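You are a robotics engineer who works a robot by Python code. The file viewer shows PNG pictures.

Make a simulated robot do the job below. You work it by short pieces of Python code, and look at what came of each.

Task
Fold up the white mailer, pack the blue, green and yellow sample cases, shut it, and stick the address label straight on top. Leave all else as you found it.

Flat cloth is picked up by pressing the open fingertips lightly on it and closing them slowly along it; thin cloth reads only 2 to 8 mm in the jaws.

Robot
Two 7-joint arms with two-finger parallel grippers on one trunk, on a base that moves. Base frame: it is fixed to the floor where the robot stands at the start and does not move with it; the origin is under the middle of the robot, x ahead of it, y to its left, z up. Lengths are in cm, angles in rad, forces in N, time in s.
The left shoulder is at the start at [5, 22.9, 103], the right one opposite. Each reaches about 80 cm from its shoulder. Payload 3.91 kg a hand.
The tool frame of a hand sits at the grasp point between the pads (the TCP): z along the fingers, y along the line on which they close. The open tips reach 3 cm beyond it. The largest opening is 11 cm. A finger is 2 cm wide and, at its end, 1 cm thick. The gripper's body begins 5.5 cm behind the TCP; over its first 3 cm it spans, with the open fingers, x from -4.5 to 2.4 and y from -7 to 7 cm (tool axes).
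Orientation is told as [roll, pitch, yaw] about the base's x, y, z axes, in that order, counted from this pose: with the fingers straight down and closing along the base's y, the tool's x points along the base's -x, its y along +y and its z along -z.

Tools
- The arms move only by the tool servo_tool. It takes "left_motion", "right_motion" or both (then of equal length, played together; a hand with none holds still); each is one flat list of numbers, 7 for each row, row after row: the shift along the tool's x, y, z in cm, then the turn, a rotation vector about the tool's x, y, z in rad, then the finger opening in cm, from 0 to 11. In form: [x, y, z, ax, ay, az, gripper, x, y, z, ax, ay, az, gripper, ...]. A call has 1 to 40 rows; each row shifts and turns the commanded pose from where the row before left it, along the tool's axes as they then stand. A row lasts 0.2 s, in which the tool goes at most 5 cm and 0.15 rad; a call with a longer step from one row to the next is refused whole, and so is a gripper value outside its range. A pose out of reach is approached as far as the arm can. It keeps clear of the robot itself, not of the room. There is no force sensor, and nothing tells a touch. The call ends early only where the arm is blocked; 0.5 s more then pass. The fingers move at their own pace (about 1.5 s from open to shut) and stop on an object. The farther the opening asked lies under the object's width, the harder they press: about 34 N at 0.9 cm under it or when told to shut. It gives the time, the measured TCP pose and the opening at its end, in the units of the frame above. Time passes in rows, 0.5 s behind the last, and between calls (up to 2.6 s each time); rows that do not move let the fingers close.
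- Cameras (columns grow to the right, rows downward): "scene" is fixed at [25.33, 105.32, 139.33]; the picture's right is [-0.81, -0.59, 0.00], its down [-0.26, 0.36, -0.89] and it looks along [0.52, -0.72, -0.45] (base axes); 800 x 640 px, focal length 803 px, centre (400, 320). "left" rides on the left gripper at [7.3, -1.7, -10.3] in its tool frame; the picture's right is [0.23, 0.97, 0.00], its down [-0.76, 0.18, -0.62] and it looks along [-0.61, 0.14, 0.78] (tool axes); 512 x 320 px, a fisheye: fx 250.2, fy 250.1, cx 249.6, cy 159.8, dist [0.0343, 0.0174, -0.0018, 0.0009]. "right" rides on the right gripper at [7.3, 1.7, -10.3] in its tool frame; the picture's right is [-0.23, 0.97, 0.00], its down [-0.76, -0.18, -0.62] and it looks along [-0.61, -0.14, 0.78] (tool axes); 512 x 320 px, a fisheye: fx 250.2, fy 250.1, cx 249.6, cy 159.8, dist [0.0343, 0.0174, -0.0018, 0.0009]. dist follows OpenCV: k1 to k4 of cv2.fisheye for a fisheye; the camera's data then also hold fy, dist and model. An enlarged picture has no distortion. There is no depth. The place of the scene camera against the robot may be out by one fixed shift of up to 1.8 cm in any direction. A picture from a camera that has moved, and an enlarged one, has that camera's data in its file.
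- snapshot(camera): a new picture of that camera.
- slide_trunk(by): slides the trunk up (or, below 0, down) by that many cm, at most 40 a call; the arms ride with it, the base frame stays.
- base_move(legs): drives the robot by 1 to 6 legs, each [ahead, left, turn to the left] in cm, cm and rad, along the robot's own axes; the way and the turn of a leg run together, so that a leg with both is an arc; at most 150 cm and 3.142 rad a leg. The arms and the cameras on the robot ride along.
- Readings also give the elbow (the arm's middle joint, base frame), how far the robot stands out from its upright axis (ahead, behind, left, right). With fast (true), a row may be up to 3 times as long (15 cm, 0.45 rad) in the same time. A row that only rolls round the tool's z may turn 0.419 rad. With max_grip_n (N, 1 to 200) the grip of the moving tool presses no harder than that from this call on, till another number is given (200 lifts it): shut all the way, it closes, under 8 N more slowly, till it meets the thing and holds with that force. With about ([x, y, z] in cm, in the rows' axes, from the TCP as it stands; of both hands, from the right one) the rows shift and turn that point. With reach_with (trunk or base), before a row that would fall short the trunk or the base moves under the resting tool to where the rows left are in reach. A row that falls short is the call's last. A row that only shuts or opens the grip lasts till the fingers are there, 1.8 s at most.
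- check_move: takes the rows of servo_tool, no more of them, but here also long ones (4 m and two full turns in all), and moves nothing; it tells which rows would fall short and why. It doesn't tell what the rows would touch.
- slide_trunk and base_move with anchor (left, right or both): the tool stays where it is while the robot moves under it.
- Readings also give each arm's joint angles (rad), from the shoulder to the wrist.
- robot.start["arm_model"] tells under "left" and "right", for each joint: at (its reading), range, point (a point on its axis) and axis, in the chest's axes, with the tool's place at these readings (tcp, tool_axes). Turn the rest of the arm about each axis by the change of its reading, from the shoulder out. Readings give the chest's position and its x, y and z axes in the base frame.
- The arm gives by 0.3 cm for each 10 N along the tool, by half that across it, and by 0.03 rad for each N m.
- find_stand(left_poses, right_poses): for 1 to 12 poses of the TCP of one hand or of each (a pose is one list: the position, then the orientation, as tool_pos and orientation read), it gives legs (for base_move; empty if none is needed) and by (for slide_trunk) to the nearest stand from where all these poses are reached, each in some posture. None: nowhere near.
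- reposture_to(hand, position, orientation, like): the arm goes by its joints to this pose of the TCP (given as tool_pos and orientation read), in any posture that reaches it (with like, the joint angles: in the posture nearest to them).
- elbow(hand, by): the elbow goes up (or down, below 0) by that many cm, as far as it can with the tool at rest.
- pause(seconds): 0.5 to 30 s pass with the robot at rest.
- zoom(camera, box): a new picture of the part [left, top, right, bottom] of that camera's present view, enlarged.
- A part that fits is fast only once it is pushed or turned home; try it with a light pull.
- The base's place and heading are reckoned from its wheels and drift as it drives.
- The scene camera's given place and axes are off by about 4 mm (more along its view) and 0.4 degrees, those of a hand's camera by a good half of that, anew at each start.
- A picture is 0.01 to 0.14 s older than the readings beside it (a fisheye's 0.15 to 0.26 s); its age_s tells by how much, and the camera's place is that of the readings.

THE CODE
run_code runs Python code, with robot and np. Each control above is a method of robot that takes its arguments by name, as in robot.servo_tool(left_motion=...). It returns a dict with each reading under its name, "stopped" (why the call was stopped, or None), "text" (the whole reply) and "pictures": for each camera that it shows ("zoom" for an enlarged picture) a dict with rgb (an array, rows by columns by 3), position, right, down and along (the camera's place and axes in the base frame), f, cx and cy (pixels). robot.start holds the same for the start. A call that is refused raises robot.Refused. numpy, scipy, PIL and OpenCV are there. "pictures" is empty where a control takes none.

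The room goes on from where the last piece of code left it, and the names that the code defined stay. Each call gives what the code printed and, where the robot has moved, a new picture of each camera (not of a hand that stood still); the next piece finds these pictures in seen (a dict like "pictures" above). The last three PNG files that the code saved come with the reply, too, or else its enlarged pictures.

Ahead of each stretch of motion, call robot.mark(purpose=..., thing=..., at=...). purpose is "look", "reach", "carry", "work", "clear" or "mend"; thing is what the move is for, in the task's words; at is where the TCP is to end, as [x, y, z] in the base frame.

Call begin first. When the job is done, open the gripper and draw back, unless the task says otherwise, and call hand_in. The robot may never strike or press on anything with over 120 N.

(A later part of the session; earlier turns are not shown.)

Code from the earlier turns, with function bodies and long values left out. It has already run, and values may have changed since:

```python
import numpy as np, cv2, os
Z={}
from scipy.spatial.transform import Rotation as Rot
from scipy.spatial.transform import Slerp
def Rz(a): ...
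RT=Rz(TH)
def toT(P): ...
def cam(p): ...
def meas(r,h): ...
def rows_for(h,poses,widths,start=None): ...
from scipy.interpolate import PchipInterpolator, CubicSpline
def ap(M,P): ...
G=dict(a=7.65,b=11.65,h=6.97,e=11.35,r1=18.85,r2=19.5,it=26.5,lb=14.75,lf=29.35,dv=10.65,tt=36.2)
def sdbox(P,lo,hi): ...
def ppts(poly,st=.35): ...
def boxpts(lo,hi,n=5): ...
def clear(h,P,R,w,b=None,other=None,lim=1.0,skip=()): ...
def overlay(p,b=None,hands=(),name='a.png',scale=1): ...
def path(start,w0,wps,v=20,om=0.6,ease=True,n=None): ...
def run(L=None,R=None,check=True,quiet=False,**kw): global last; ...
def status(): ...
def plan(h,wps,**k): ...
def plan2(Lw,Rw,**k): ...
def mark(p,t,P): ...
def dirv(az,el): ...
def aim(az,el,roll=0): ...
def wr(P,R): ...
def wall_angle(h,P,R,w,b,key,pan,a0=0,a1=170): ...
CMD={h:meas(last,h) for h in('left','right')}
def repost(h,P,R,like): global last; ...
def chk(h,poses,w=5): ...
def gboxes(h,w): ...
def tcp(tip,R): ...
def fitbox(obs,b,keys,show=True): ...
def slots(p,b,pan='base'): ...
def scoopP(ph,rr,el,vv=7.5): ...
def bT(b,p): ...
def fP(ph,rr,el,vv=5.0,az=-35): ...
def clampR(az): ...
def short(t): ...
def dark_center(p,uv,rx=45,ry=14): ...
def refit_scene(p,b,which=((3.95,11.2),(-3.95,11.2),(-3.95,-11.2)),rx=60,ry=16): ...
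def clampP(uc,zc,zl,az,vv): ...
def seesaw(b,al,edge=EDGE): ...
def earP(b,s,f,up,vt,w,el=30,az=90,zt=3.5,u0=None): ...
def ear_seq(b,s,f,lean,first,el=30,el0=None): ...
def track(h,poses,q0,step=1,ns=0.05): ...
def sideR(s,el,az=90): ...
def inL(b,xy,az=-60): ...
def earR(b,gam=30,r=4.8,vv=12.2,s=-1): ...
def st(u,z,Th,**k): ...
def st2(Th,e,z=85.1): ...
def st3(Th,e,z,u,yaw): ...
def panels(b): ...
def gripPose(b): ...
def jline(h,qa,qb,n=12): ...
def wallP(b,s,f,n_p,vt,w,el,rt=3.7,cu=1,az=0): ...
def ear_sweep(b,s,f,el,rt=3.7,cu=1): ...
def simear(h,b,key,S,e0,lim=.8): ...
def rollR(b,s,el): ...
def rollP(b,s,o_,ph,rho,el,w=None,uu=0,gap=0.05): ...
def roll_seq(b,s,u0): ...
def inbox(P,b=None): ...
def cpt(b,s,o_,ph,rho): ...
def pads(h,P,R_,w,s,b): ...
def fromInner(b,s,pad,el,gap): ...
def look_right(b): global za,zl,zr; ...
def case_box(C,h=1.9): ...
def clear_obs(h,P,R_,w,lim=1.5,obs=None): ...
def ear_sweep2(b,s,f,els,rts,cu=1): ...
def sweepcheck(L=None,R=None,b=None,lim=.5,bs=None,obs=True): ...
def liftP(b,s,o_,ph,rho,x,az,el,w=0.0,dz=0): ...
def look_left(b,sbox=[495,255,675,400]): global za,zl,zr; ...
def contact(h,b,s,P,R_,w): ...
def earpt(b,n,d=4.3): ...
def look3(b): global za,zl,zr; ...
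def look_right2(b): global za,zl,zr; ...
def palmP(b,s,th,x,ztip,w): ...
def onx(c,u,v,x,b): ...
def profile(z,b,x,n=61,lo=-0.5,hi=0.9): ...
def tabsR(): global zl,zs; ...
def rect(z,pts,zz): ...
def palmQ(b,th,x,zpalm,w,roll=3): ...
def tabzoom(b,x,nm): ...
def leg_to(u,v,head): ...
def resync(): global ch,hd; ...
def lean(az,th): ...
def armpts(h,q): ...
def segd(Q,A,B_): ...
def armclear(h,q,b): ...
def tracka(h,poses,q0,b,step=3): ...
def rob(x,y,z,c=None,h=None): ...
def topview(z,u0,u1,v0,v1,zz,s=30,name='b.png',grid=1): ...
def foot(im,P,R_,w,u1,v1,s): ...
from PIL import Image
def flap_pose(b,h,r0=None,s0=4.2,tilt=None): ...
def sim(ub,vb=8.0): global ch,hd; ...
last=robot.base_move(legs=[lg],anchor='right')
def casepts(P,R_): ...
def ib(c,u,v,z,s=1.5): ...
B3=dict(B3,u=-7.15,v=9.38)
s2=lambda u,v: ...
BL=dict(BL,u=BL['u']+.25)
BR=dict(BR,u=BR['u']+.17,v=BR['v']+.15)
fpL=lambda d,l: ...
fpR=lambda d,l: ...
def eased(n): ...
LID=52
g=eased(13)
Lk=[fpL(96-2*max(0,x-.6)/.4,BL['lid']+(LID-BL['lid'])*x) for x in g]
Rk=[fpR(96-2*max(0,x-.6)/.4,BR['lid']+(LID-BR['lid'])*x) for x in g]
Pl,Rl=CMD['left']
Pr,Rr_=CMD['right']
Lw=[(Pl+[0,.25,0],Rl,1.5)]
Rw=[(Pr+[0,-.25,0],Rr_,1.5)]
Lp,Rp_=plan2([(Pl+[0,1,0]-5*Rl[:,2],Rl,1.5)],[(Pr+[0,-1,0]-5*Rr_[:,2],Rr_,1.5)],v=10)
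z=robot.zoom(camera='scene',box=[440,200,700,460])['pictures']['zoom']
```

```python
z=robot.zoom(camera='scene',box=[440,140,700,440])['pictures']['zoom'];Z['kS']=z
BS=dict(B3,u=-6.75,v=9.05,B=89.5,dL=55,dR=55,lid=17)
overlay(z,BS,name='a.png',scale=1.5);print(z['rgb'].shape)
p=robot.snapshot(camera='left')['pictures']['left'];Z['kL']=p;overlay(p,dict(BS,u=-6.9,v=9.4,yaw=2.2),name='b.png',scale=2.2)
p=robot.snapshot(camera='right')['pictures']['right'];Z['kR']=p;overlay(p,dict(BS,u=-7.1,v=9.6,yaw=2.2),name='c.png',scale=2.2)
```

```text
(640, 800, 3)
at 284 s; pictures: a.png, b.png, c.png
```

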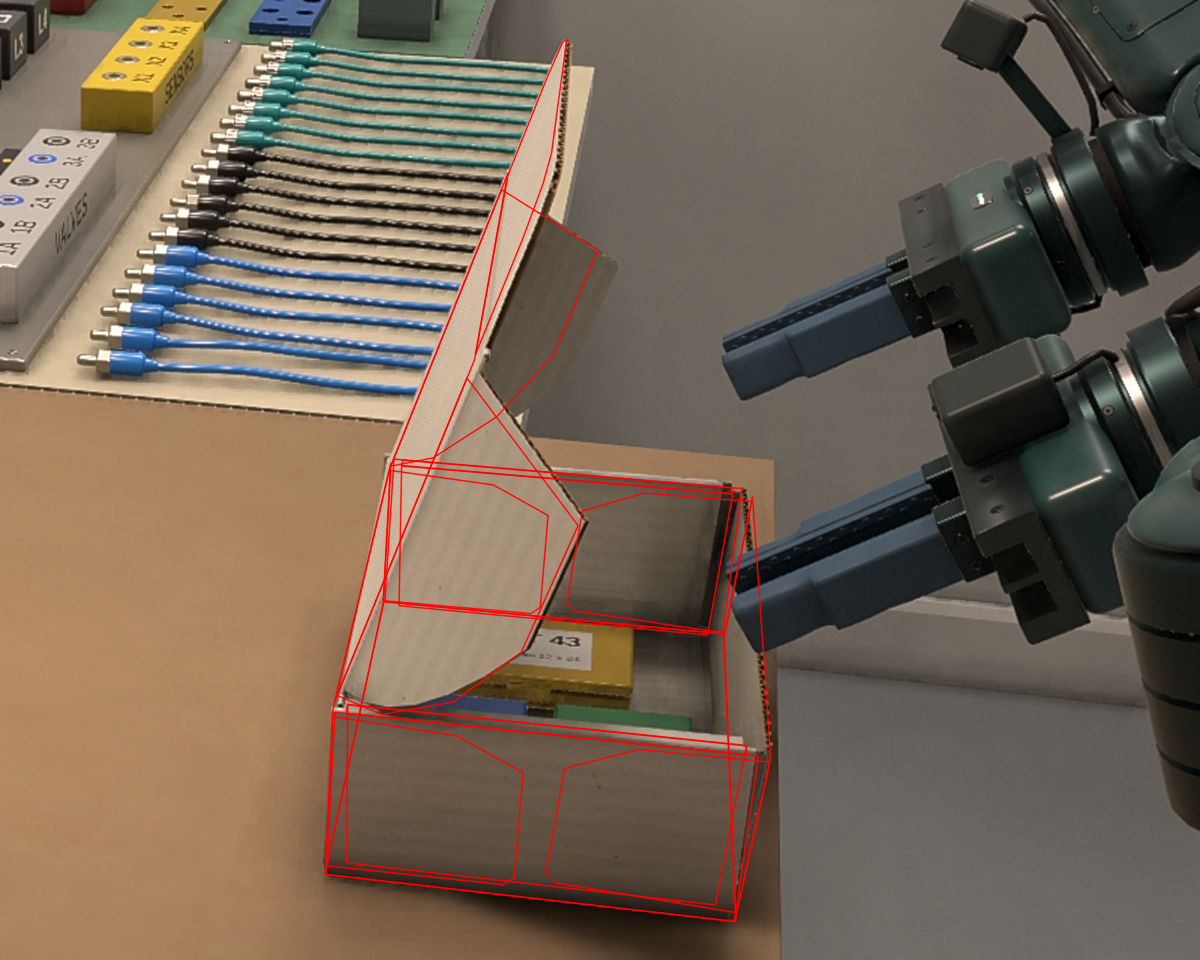

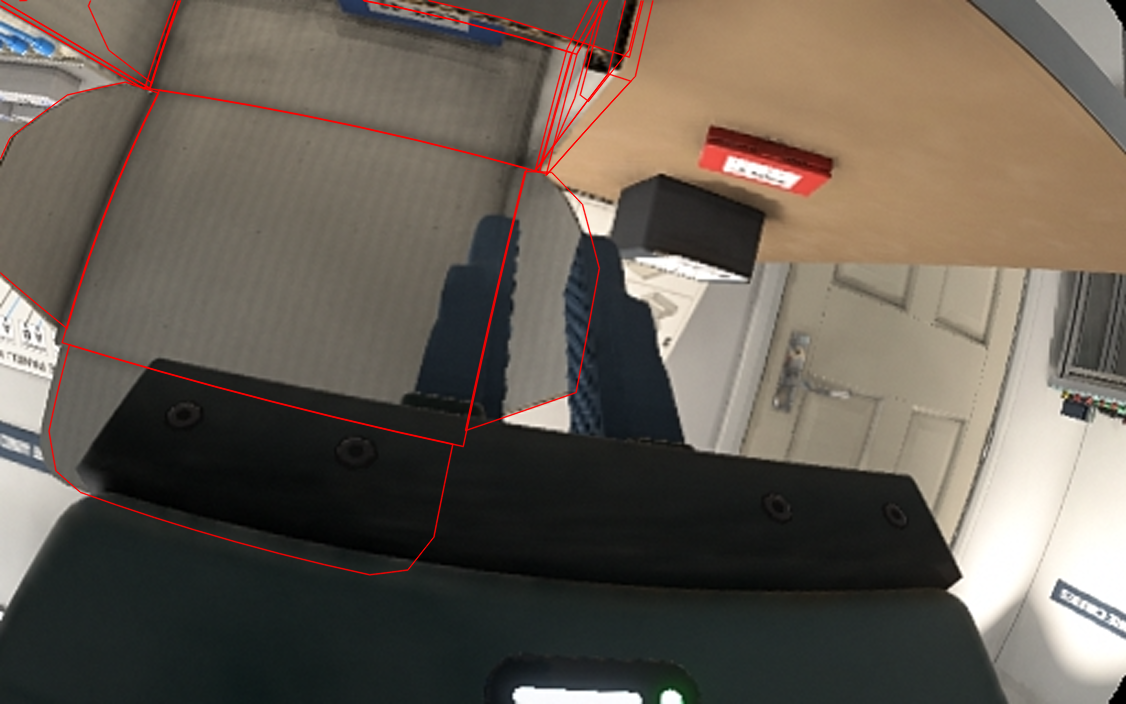

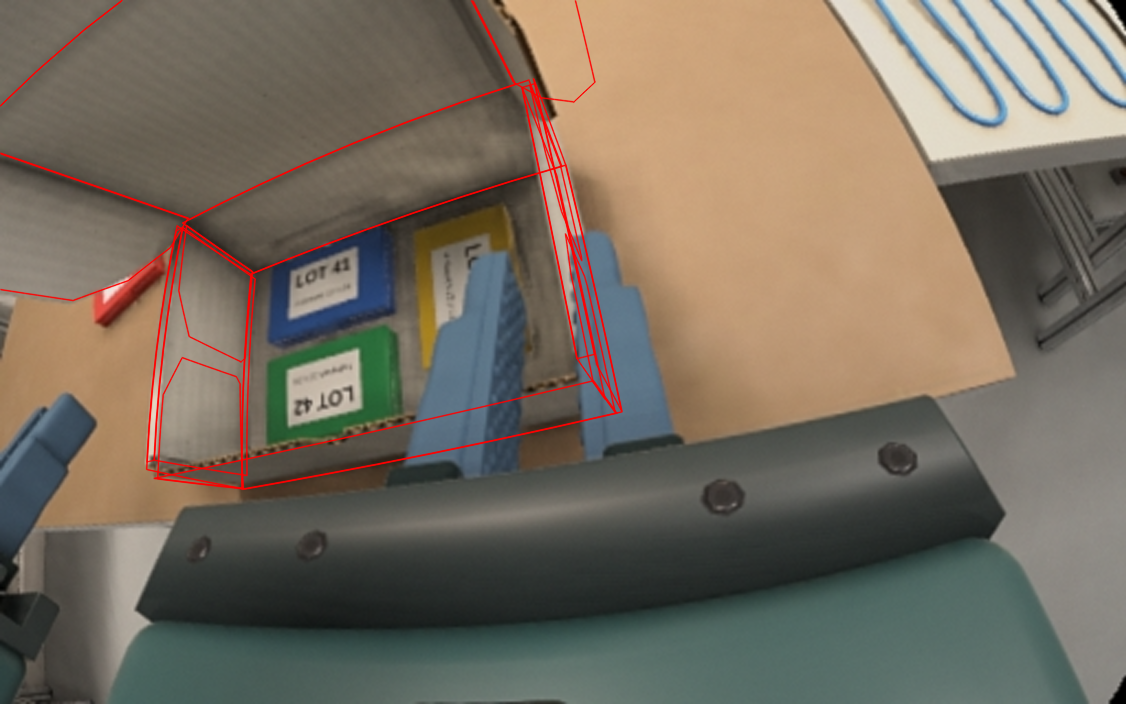

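```python
COFF={'left':np.array([0,.25,0]),'right':np.array([.2,.17,0])}
def camh(p,h):
    c=cam(p);c['position']=c['position']+meas(last,h)[1]@COFF[h];return c
sc=lambda k:(lambda u,v:((u+.5)/k-.5,(v+.5)/k-.5))
cs=cam(Z['kS']);f15=sc(1.5);f22=sc(2.2)
oS=[(cs,'dL',(26.35,16.85,0),*f15(586,520)),(cs,'dL',(21.1,16.85,0),*f15(526,651)),(cs,'dR',(26.35,-16.85,0),*f15(618,262)),(cs,'lid',(29.35,10.6,0),*f15(487,352)),(cs,'tuck',(36.2,-7.6,0),*f15(568,41))]
BS=fitbox(oS,BS,['lid','dL','dR'])
cL,cR=camh(Z['kL'],'left'),camh(Z['kR'],'right')
oH=[(cR,'dR',(21.1,-16.85,0),*f22(553,117)),(cR,'dL',(21.1,16.85,0),*f22(72,299)),(cR,'lid',(14.75,10.65,0),*f22(186,219)),(cR,'front',(-14.62,11.5,0),*f22(152,471)),(cR,'front',(-14.62,0,0),*f22(336,434)),(cL,'lid',(14.75,-10.65,0),*f22(157,91)),(cL,'lid',(29.35,-10.65,0),*f22(60,342)),(cL,'front',(-14.62,11.5,0),*f22(623,57))]
B4=fitbox(oH[:4]+oH[5:],dict(BS,u=-6.9,v=9.5,yaw=2.2,F=87.5),['u','v','yaw','lid','dR','dL','F'])
```

```text
{'lid': 17.5, 'dL': 58.51, 'dR': 67.84} res [0.18 0.06 0.27 0.41 0.1 ]
{'u': -6.92, 'v': 9.57, 'yaw': 2.31, 'lid': 17.43, 'dR': 71.79, 'dL': 51.46, 'F': 89.18} res [0.   0.05 0.28 0.09 0.12 0.02 0.14]
at 284 s; pictures: none, as the robot has not moved
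```

```python
BL=dict(B4,u=-6.88,v=9.42,dL=56,dR=70,lid=17.5);BR=dict(B4,u=-7.03,v=9.62,dL=56,dR=70,lid=17.5);B4=dict(B4,dL=56,dR=70,lid=17.5)
fpL=lambda d,l:flap_pose(dict(BL,dL=d,lid=l),'left',r0=9.1,s0=4.6,tilt=8)
fpR=lambda d,l:flap_pose(dict(BR,dR=d,lid=l),'right',r0=9.2,s0=4.3,tilt=5)
Pl,Rl=fpL(56,17.5);Pr,Rr_=fpR(70,17.5)
Hl=Pl-4.6*Rl[:,2];Hr=Pr-4.6*Rr_[:,2]
def slerp(A,B_,f): return Slerp([0,1],Rot.from_matrix([A,B_]))(f).as_matrix()
Lw=[(np.array([-13.5,22,105.]),slerp(CMD['left'][1],Rl,.55),3),(Hl,Rl,3.5)]
Rw=[(np.array([-13.5,-2.8,106.]),slerp(CMD['right'][1],Rr_,.5),3),(Hr,Rr_,3.5)]
Lp,Rp_=plan2(Lw,Rw,v=16,om=.6)
sweepcheck(L=Lp,R=Rp_,b=B4,lim=1.2)
print(len(Lp[0]),Hl,Hr,short(chk('left',Lp[0])),short(chk('right',Rp_[0])))
for d,dr,l in((56,70,17.5),(75,82,13),(95,95,14),(94,94,48.5)):
    b=dict(B4,dL=d,dR=dr,lid=l)
    print(clear('left',*fpL(d,l),.3,b,lim=2,skip=('dL',))[:3],clear('right',*fpR(dr,l),.3,b,lim=2,skip=('dR',))[:3])
```

```text
10 [ -9.07  23.16 106.78] [ -8.18  -2.78 106.92] left hand would fall short: row 2 (row 2: joint 4 at its end (1 is at the shoulder); short by 0.7 cm and 0.035 rad; another posture of the arm reaches right hand would fall short: row 2 (row 2: joint 4 at its end (1 is at the shoulder); short by 1.5 cm and 0.07 rad; another posture of the arm reaches
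[(1.43, 'xbox', 'tuck')] [(1.68, 'cam', 'tuck')]
[(1.33, 'xbox', 'tuck')] [(1.78, 'cam', 'tuck')]
[(1.05, 'xbox', 'tuck')] [(1.9, 'cam', 'tuck')]
[(1.11, 'xbox', 'tuck'), (1.51, 'tip+', 'iL'), (1.51, 'tip+', 'rL')] [(1.84, 'tip+', 'rR'), (1.85, 'tip+', 'oR'), (1.86, 'tip+', 'iR')]
at 284 s; pictures: scene
```

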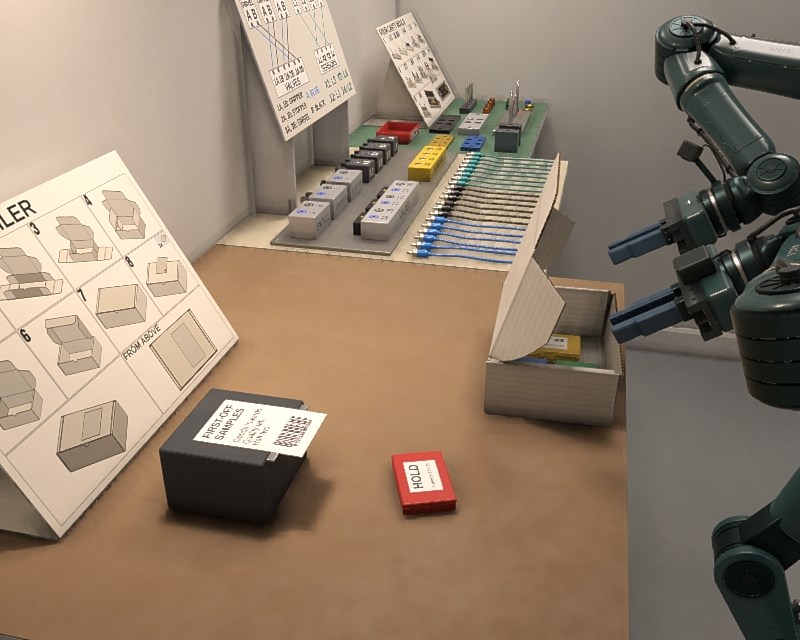

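```python
Lw=[(np.array([-12.8,21,102.]),slerp(CMD['left'][1],Rl,.38),2.5),(Hl+[-1.6,-.4,-1.0],slerp(CMD['left'][1],Rl,.8),3.2),(Hl,Rl,3.5)]
Rw=[(np.array([-12.4,-2,102.3]),slerp(CMD['right'][1],Rr_,.38),2.5),(Hr+[-1.6,.2,-.6],slerp(CMD['right'][1],Rr_,.8),3.2),(Hr,Rr_,3.5)]
Lp,Rp_=plan2(Lw,Rw,v=16,om=.6)
sweepcheck(L=Lp,R=Rp_,b=B4,lim=1.2)
tl,tr=short(chk('left',Lp[0])),short(chk('right',Rp_[0]));print(len(Lp[0]),tl,tr)
if tl=='ok' and tr=='ok':
    m=min(min([x[0] for x in clear(h,*p,w,B4,lim=3)] or [3]) for h,pp in(('left',Lp),('right',Rp_)) for p,w in zip(*pp));print('min clear',m)
    if m>.7:
        mark('mend','white mailer (dust flaps)',Hr)
        run(L=Lp,R=Rp_)
```

```text
4 left [-12.1  21.4 103.1] [(0.74, 'tip+', 'dL')]
4 right [-11.6  -2.1 103.5] [(0.89, 'tip+', 'dR')]
5 left [-11.6  22.  104.3] [(0.82, 'tip+', 'dL')]
10 ok ok
min clear 0.74
left T [ -8.95  23.12 106.87] dev [ 0.12 -0.04  0.09] [-0.007, 0.004, -0.008] w 3.5 q [1.756, 0.803, -1.581, 2.077, 1.372, -1.424, 0.709]
right T [ -8.16  -2.92 106.81] dev [ 0.02 -0.13 -0.11] [-0.001, 0.001, -0.004] w 3.5 q [2.051, 0.644, -1.918, 2.005, -1.607, 1.241, 0.984]
t 286.6 chest (array([-54.48,   8.06, 118.37]), np.float64(1.119382261824505))
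at 287 s; pictures: scene, right, left
```

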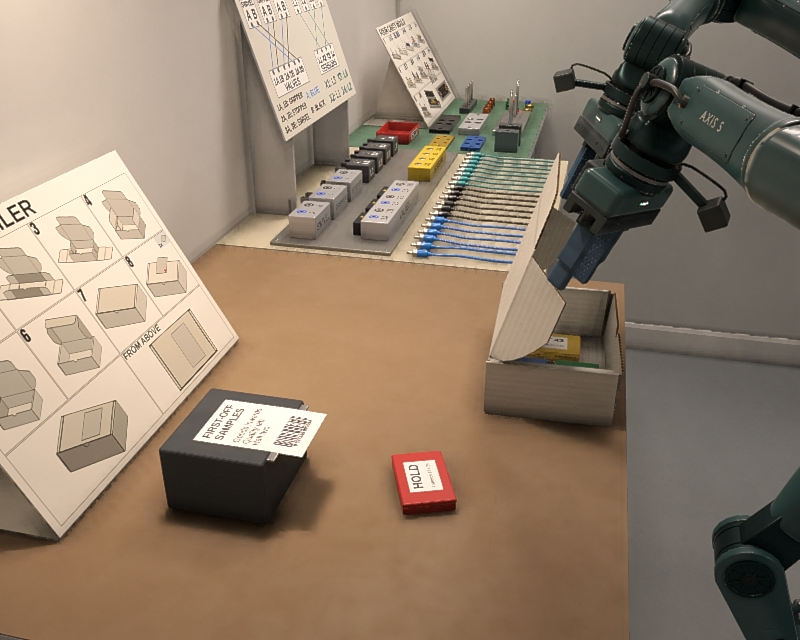

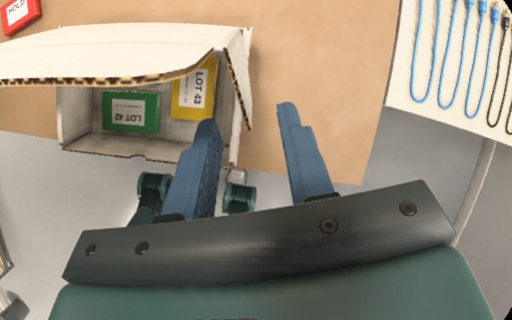

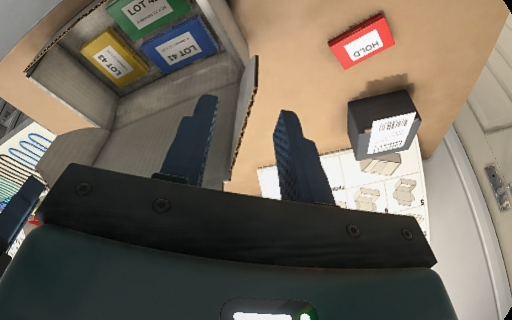

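```python
def ovh(z,h,b,name,scale=2,hands=True,w=None):
    z2=dict(z);z2['position']=np.array(z['position'],float)+RT@(meas(last,h)[1]@COFF[h])
    overlay(z2,b,hands=[(h,*meas(last,h),w if w is not None else last[h+'_width']+.25)] if hands else (),name=name,scale=scale)
z=robot.zoom(camera='left',box=[160,20,340,200])['pictures']['zoom'];Z['mL']=z;ovh(z,'left',BL,'a.png')
z=robot.zoom(camera='right',box=[160,10,340,190])['pictures']['zoom'];Z['mR']=z;ovh(z,'right',BR,'b.png')
```

```text
at 287 s; pictures: a.png, b.png
```

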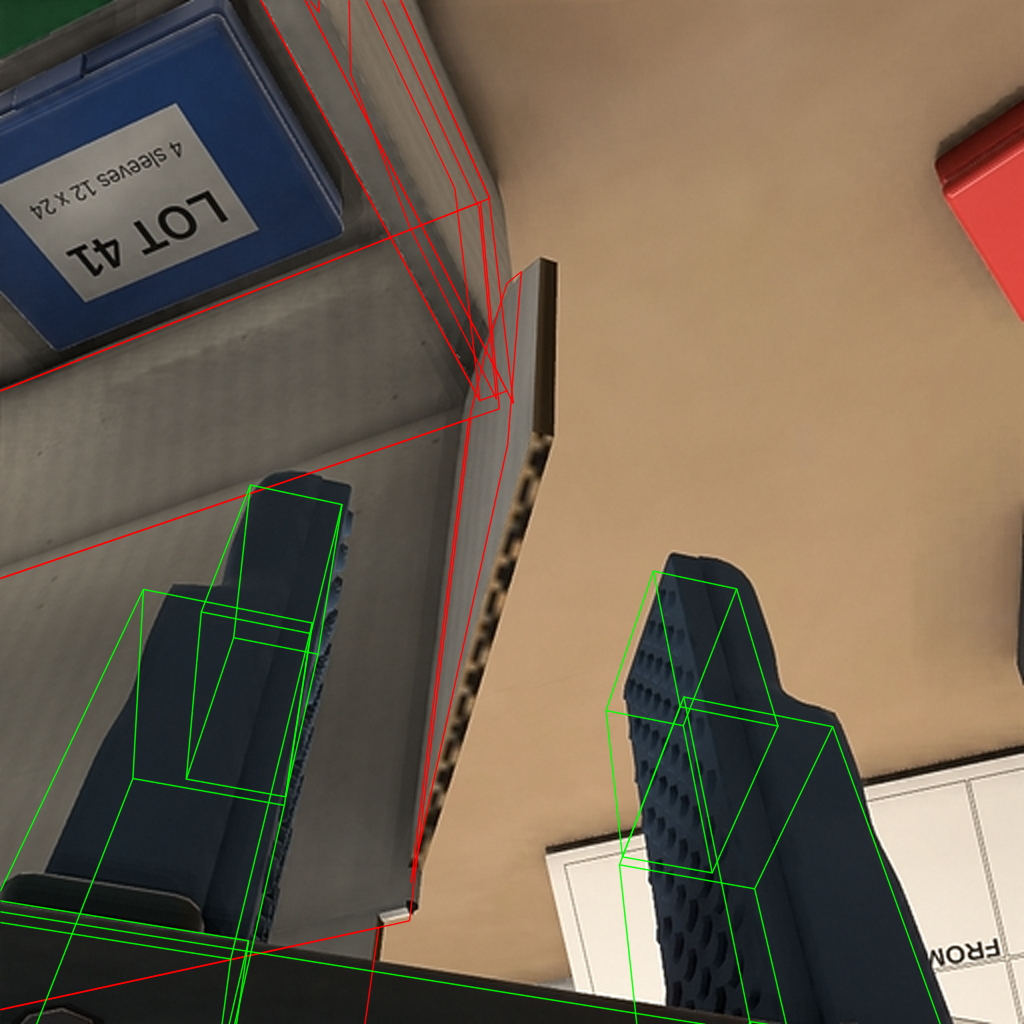

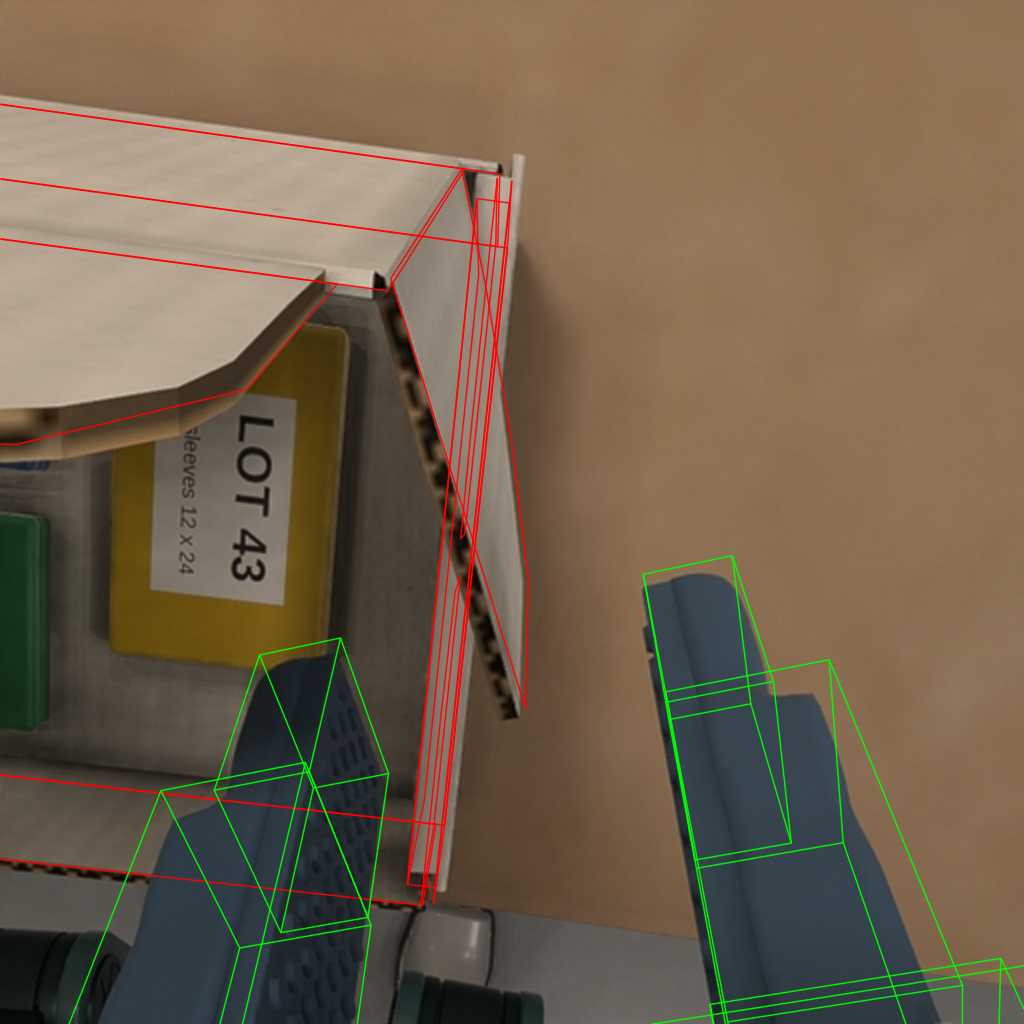

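```python
Pl,Rl=fpL(52.5,17.5);Pr,Rr_=fpR(70.5,17.5)
Lp,Rp_=plan2([(Pl-2.2*Rl[:,2],Rl,2.8),(Pl,Rl,1.5)],[(Pr-2.2*Rr_[:,2],Rr_,2.8),(Pr,Rr_,1.5)],v=10)
mark('mend','white mailer (dust flaps)',Pr)
run(L=Lp,R=Rp_,quiet=True)
run(L=([CMD['left']],[0]),R=([CMD['right']],[0]),quiet=True)
print(last['left_width'],last['right_width'])
assert .1<last['left_width']<.4 and .1<last['right_width']<.4
f=eased(9)
ld=lambda x:17.5-6*min(1,x/.5)
Lt=[fpL(52.5+(96-52.5)*x,ld(x)) for x in f];Rt=[fpR(70.5+(96-70.5)*x,ld(x)) for x in f]
mark('work','white mailer (dust flaps)',Rt[-1][0])
run(L=(Lt,[0]*9),R=(Rt,[0]*9))
z=robot.zoom(camera='left',box=[160,0,340,180])['pictures']['zoom'];ovh(z,'left',dict(BL,dL=96,dR=96,lid=11.5),'a.png',scale=1.6,hands=False)
z=robot.zoom(camera='right',box=[160,10,340,190])['pictures']['zoom'];ovh(z,'right',dict(BR,dL=96,dR=96,lid=11.5),'b.png',scale=1.6,hands=False)
```

```text
0.21 0.24
left T [ -6.87  19.5  103.06] dev [-0.1  -0.06 -0.09] [0.002, -0.001, -0.01] w 0.2 q [1.674, 0.593, -1.6, 1.895, 1.333, -1.503, 1.431]
right T [ -5.64  -0.59 103.27] dev [ 0.05 -0.08 -0.08] [-0.0, -0.007, 0.008] w 0.24 q [1.96, 0.503, -1.943, 1.819, -1.56, 1.239, 1.37]
t 290.9 chest (array([-54.48,   7.92, 118.27]), np.float64(1.119382261824505))
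at 291 s; pictures: scene, right, left, a.png, b.png
```

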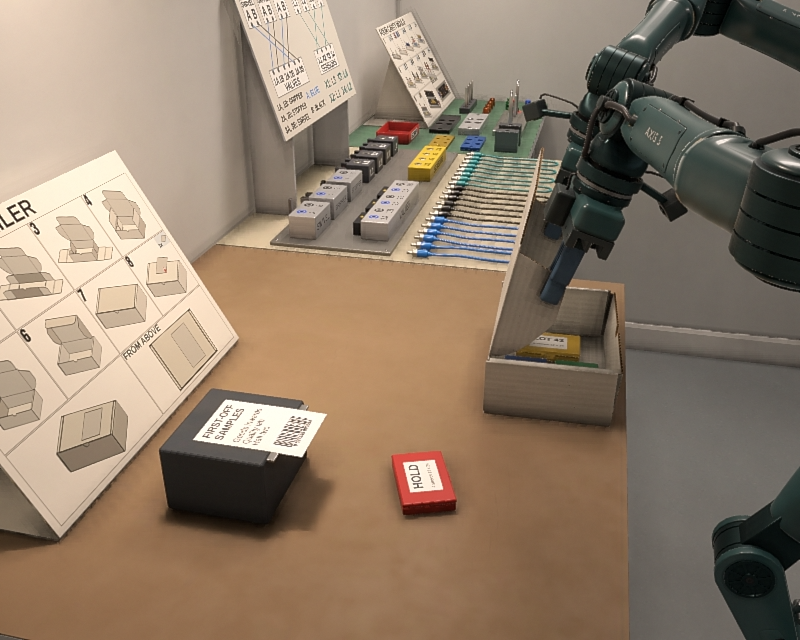

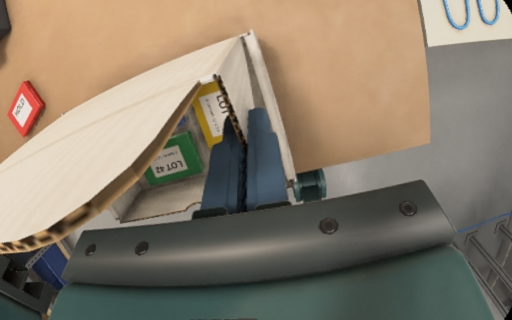

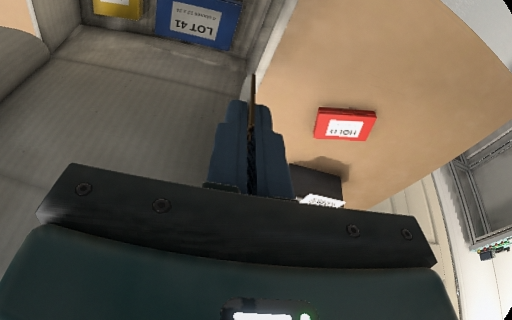

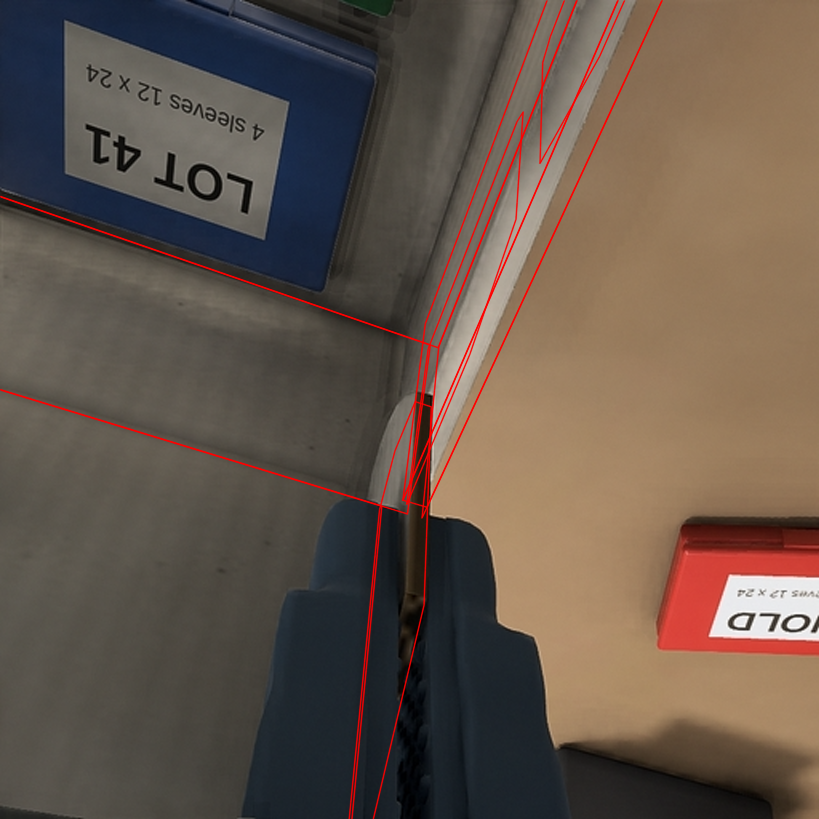

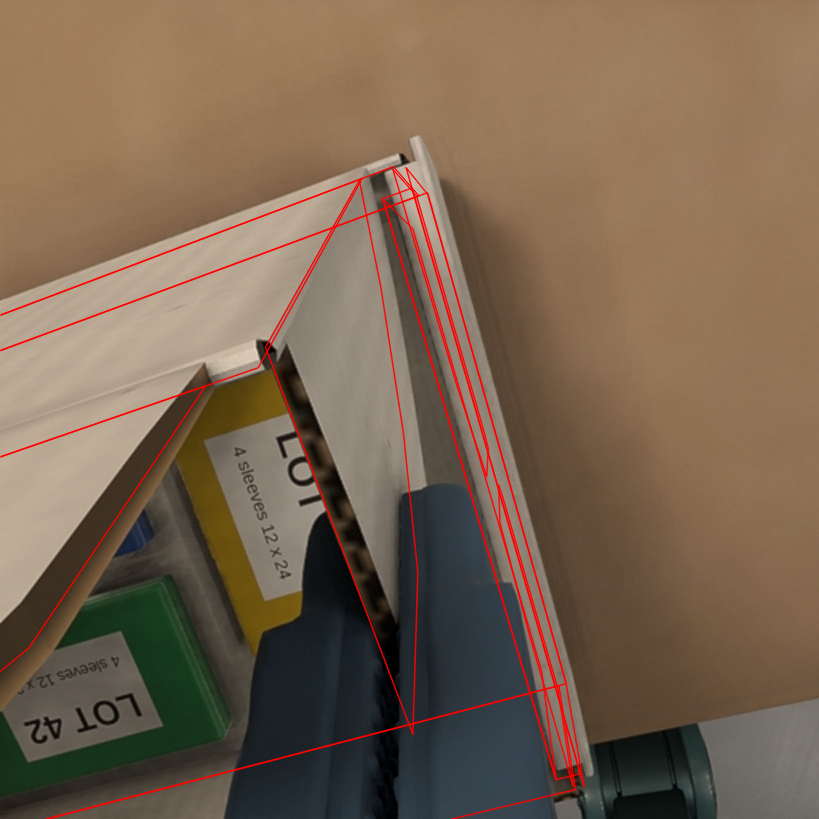

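```python
LID=50.5;YW=2.3
g=eased(10)
Lk=[fpL(96-2*max(0,x-.6)/.4,11.5+(LID-11.5)*x) for x in g];Rk=[fpR(96-2*max(0,x-.6)/.4,11.5+(LID-11.5)*x) for x in g]
B5=dict(B4,u=-6.92,v=9.52,lid=LID,dL=90,dR=94)
def edge(b,y=0,t=6.85,n=.15): return ap(panels(b)['tuck'][0],[G['lf']+t,y,-n])
print('edge',edge(B5),inbox(edge(B5),B5))
Pl,Rl=Lk[-1];Rv=lean(180+YW,0)
E=edge(B5,.5)
Hl=tcp(E+Rz(YW)@[.55,0,1.3],Rv)
Lw=[(Pl+[0,.8,0]-3.4*Rl[:,2],Rl,1.5),(Pl+[-2.2,4.2,2.6],slerp(Rl,Rv,.1),1.5),(Pl+[-1.5,6.6,7],slerp(Rl,Rv,.45),2),(np.array([-14.5,24.5,110.5]),slerp(Rl,Rv,.85),3),(Hl+[0,5,1],Rv,4),(Hl,Rv,4)]
Lx=path((Pl+[0,.25,0],Rl),1.5,Lw,v=18,om=.65)
for p,w in zip(*Lx):
    r=clear('left',*p,w,B5,other=('right',*Rk[-1],.3),lim=1.3)
    print(np.round(p[0],1),r[:3])
q=tracka('left',Lk+Lx[0],last['left_joint angles'],B5,step=3)
print(robot.check_move(left_motion=rows_for('left',Lk+Lx[0],[0]*(10+len(Lx[0]))),right_motion=rows_for('right',Rk+[Rk[-1]]*len(Lx[0]),[0]*(10+len(Lx[0]))))['text'][:700])
```

```text
edge [-15.54   9.17 106.15] [-8.62  0.   21.  ]
[-13.6  19.8  97. ] [(0.47, 'tip+', 'dL'), (0.58, 'tip-', 'dL')]
[-14.9  20.4  98.1] [(0.05, 'tip-', 'dL'), (1.21, 'tip+', 'dL')]
[-14.2  23.9  98.9] []
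[-13.8  25.1 100.2] [(0.93, 'body', 'tuck')]
[-13.6  25.9 101.9] []
[-13.6  26.1 103.8] []
[-13.8  25.8 106.5] []
[-14.2  25.2 109.2] []
[-14.5  24.4 110.6] []
[-14.8  21.6 111.1] []
[-15.   17.3 111.4] []
[-15.   13.5 111.4] []
[-15.   10.9 110.8] []
[-15.    9.7 110.5] [(1.26, 'tip+', 'tuck'), (1.26, 'tip-', 'tuck')]
0 [ -7.  20. 103.] [ 1.68  0.6  -1.61  1.92  1.3  -1.49  1.47] 0.0 elb [-24.  47. 121.] [26.2 26.7 10.2 10. ]
3 [ -9.  19. 101.] [ 1.65  0.63 -1.71  2.15  0.99 -1.47  1.71] 0.0 elb [-24.  48. 120.] [26.6 27.2  6.8  6.6]
6 [-11.  19.  98.] [ 1.57  0.62 -1.85  2.3   0.56 -1.56  1.92] 0.0 elb [-24.  48. 118.] [25.6 25.8  5.9  5.7]
9 [-12.  20.  96.] [ 1.46  0.59 -1.96  2.33  0.22 -1.66  1.99] 0.0 elb [-24.  47. 114.] [24.3 24.   7.5  7.3]
12 [-14.  24.  99.] [ 1.52  0.81 -1.87  2.48  0.4  -1.59  1.87] 0.0 elb [-28.  53. 117.] [28.9 30.7 10.4 10.2]
15 [-14.  26. 104.] [ 1.74  0.92 -1.67  2.34  1.16 -1.46  1.51] 0.0 elb [-30.  55. 121.] [31.1 35.4 13.2 13. ]
18 [-15.  24. 111.] [ 1.9   0.79 -1.57  2.05  1.75 -1.63  1.3 ] 0.0 elb [-28.  52. 126.] [30.6 34.1 19.7 19.5]
21 [-15.  14. 111.] [ 1.92  0.42 -1.58  1.81  1.91 -1.62  1.41] 0.0 elb [-23.  42. 128.] [26.2 26.7 19.2 19.4]
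23 [-15.  10. 110.] [ 1.92  0.3  -1.61  1.74  1.91 -1.58  1.45] 0.0 elb [-22.  39. 128.] [24.4 24.3 18.4 18.4]
every row is in reach
at 291 s; pictures: scene
```

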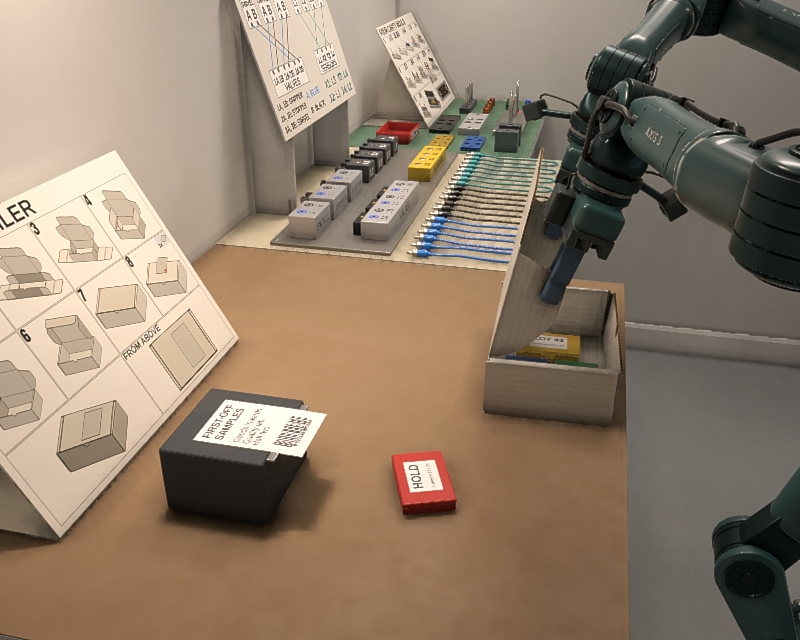

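```python
def patht(start,w0,wps,ease=True):
    """wps: (P,R,w,dt)"""
    Ps=np.array([start[0]]+[np.array(x[0],float) for x in wps]);Rs=Rot.from_matrix([start[1]]+[x[1] for x in wps]);ws=np.array([w0]+[x[2] for x in wps],float)
    t=np.r_[0,np.cumsum([x[3] for x in wps])]
    fP=PchipInterpolator(t,Ps);fR=Slerp(t,Rs)
    N=int(np.ceil(t[-1]/.2-1e-6))+(1 if ease else 0)
    while True:
        wt=np.ones(N)
        if ease and N>=4: wt[0]=wt[-1]=.5
        tt=np.clip(np.cumsum(wt)/wt.sum()*t[-1],0,t[-1]);PP=fP(tt);RR=fR(tt)
        sp=np.linalg.norm(np.diff(np.vstack([Ps[:1],PP]),axis=0),axis=1).max();A=Rot.concatenate([Rs[:1],RR]);sr=(A[:-1].inv()*A[1:]).magnitude().max()
        if sp<4.9 and sr<.147:break
        N+=1
    return [(PP[i],RR[i].as_matrix()) for i in range(N)],list(np.interp(tt,t,ws))
def fine(x,k=3):
    P=[];W=[]
    for i in range(1,len(x[0])):
        for f in np.linspace(0,1,k+1)[1:]:
            P.append((x[0][i-1][0]*(1-f)+x[0][i][0]*f,slerp(x[0][i-1][1],x[0][i][1],f)));W.append(x[1][i-1]*(1-f)+x[1][i]*f)
    return P,W
def Lexit(Pl,Rl,Hl):
    z=Rl[:,2]
    return [(Pl+[0,.3,0]-2.6*z,Rl,1.5,.3),(Pl+[0,1.0,0]-4.0*z,slerp(Rl,Rv,.04),1.5,.25),(Pl+[.2,4.0,0]-4.2*z,slerp(Rl,Rv,.16),1.5,.3),(Pl+[-2.2,6.6,6.5],slerp(Rl,Rv,.45),2,.45),(np.array([-14.8,24.3,110.3]),slerp(Rl,Rv,.85),3,.6),(Hl+[0,5,1],Rv,4,.55),(Hl,Rv,4,.4)]
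Lx=patht((Pl+[0,.25,0],Rl),1.5,Lexit(Pl,Rl,Hl))
for p,w in zip(*fine(Lx,2)):
    r=clear('left',*p,w,B5,other=('right',*Rk[-1],.3),lim=1.2)
    if r:print(np.round(p[0],1),r[:3])
n=len(Lx[0]);print(n)
print(robot.check_move(left_motion=rows_for('left',Lk+Lx[0],[0]*(10+n)),right_motion=rows_for('right',Rk+[Rk[-1]]*n,[0]*(10+n)))['text'][:700])
```

```text
[-13.5  19.7  97.1] [(0.35, 'tip+', 'dL'), (0.7, 'tip-', 'dL')]
[-14.2  19.7  97.5] [(0.37, 'tip+', 'dL'), (0.68, 'tip-', 'dL')]
[-14.7  19.9  97.8] [(0.48, 'tip-', 'dL'), (0.65, 'tip+', 'dL')]
[-15.3  20.1  98.2] [(0.52, 'tip-', 'dL'), (1.05, 'tip+', 'dL')]
[-15.3  20.7  98.3] [(0.43, 'tip-', 'dL')]
[-15.4  21.3  98.3] [(0.49, 'tip-', 'dL')]
[-15.4  22.3  98.4] [(0.83, 'tip-', 'dL')]
[-14.9  24.9  99.6] [(1.07, 'body', 'tuck')]
16
every row is in reach
at 291 s; pictures: scene
```

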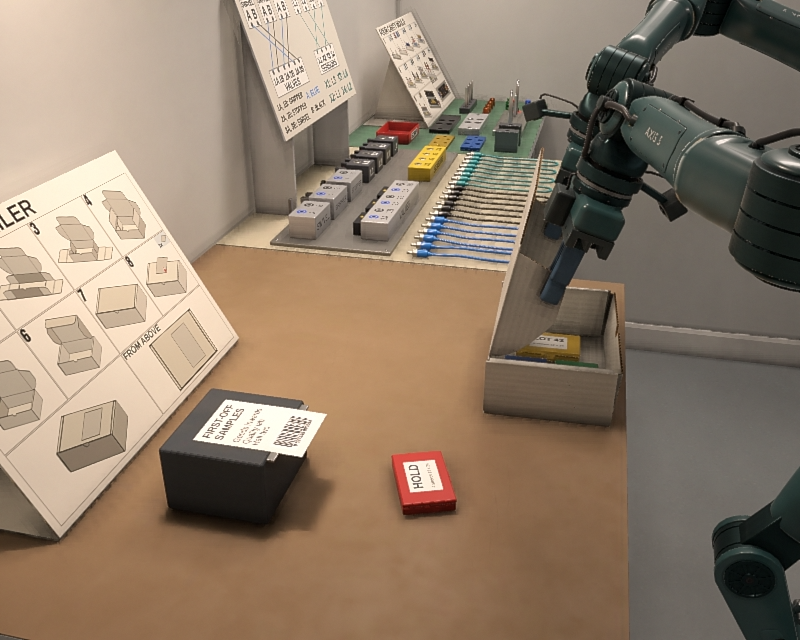

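```python
mark('work','white mailer (lid)',Rk[-1][0])
run(L=(Lk,[0]*10),R=(Rk,[0]*10),quiet=True)
Pl,Rl=CMD['left']
mark('clear','white mailer (left dust flap)',Pl-4*Rl[:,2])
run(L=([(Pl+[0,.25,0],Rl)]*2,[1.5]*2))
z=robot.zoom(camera='scene',box=[440,190,700,450])['pictures']['zoom'];Z['nS']=z;overlay(z,dict(BS,dL=90,dR=94,lid=LID),name='a.png',scale=1.4)
```

```text
left T [-12.03  19.83  96.21] dev [0.01 0.06 0.04] [-0.003, 0.001, -0.004] w 1.53 q [1.482, 0.599, -1.986, 2.339, 0.222, -1.641, 2.011]
right T [-11.24  -1.03  96.65] dev [-0.08 -0.15  0.05] [-0.006, 0.005, -0.001] w 0.23 q [1.808, 0.44, -2.241, 2.318, -2.716, 1.463, 2.243]
t 294.1 chest (array([-54.37,   7.97, 118.42]), np.float64(1.119382261824505))
at 294 s; pictures: scene, right, left, a.png
```

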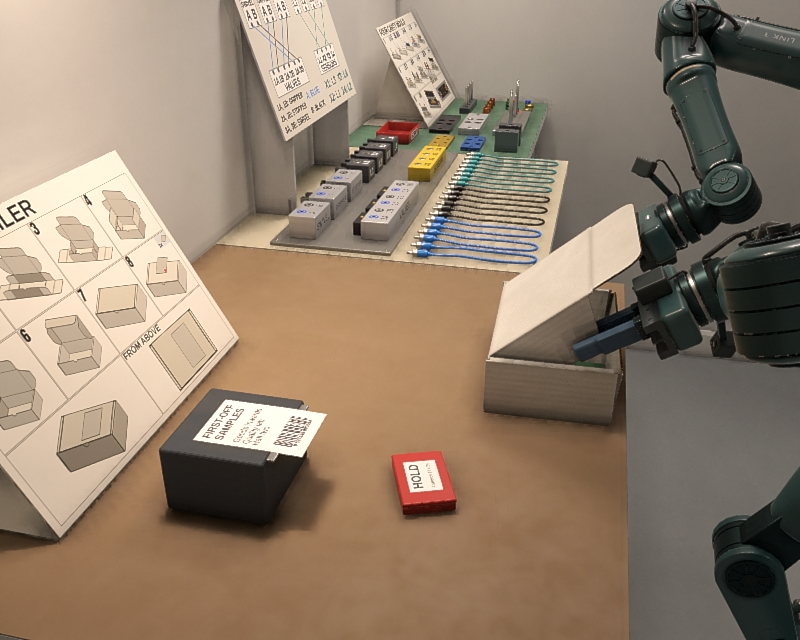

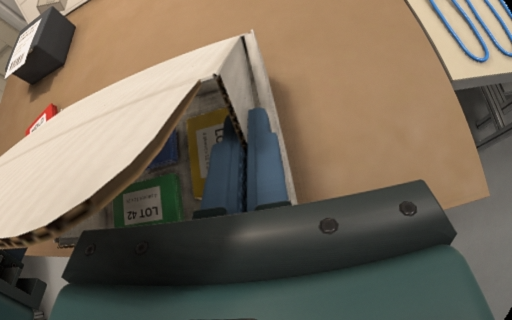

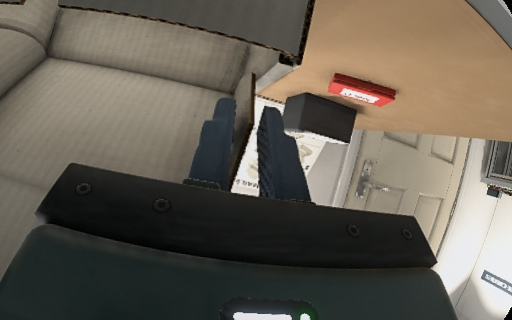

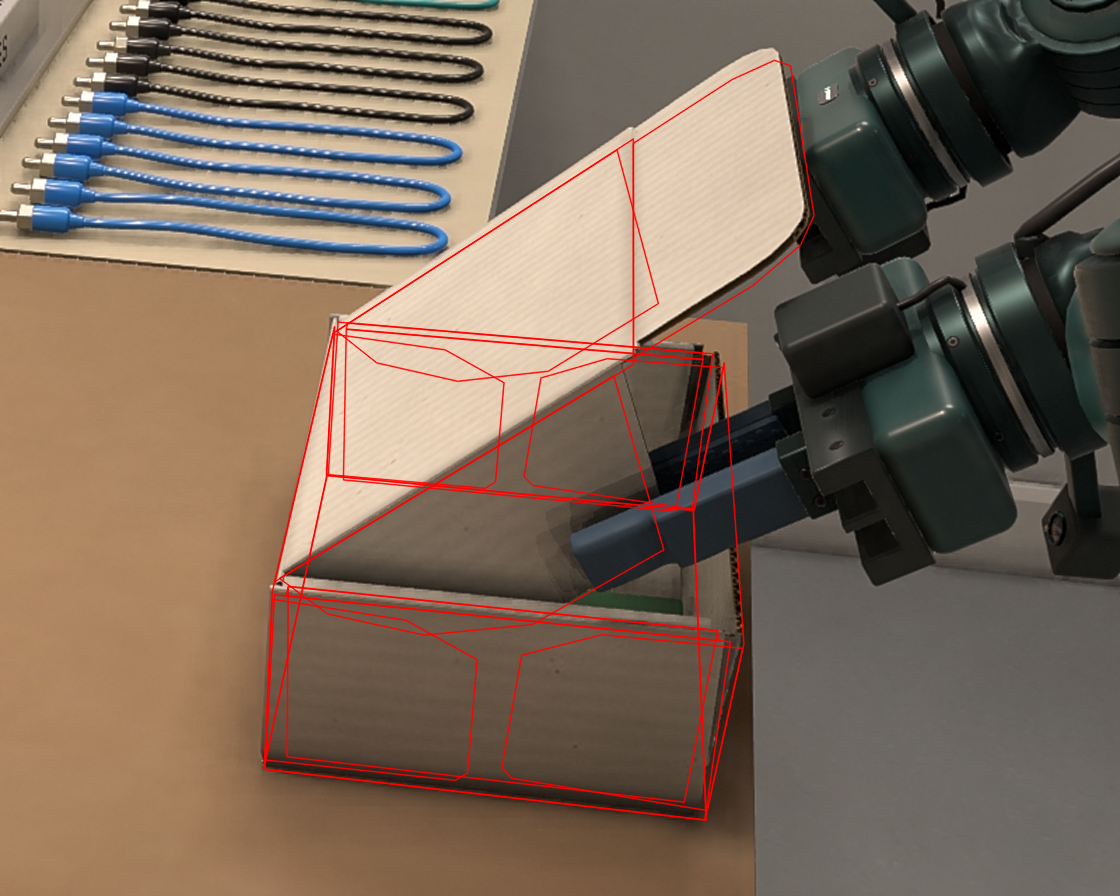

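```python
Hl=tcp(edge(B5,.5)+Rz(YW)@[.55,0,1.4],Rv)
Lx=patht(CMD['left'],1.5,Lexit(Pl,Rl,Hl))
mark('reach','white mailer (tuck flap)',Hl)
run(L=Lx)
z=robot.zoom(camera='left',box=[130,20,370,220])['pictures']['zoom'];Z['oL']=z;ovh(z,'left',B5,'a.png')
z=robot.zoom(camera='scene',box=[520,130,720,330])['pictures']['zoom'];Z['oS']=z;overlay(z,dict(BS,dL=90,dR=94,lid=LID),hands=[('left',*meas(last,'left'),4.2)],name='b.png',scale=1.4)
```

```text
left T [-15.     9.61 110.67] dev [ 0.   -0.09  0.12] [-0.003, 0.002, 0.0] w 3.98 q [1.887, 0.305, -1.566, 1.735, 1.887, -1.616, 1.461]
right T [-11.26  -1.02  96.66] dev [-0.1  -0.13  0.06] [-0.005, 0.005, 0.001] w 0.23 q [1.813, 0.443, -2.238, 2.321, -2.71, 1.463, 2.241]
t 298.3 chest (array([-54.36,   8.02, 118.18]), np.float64(1.119382261824505))
at 298 s; pictures: scene, left, a.png, b.png
```

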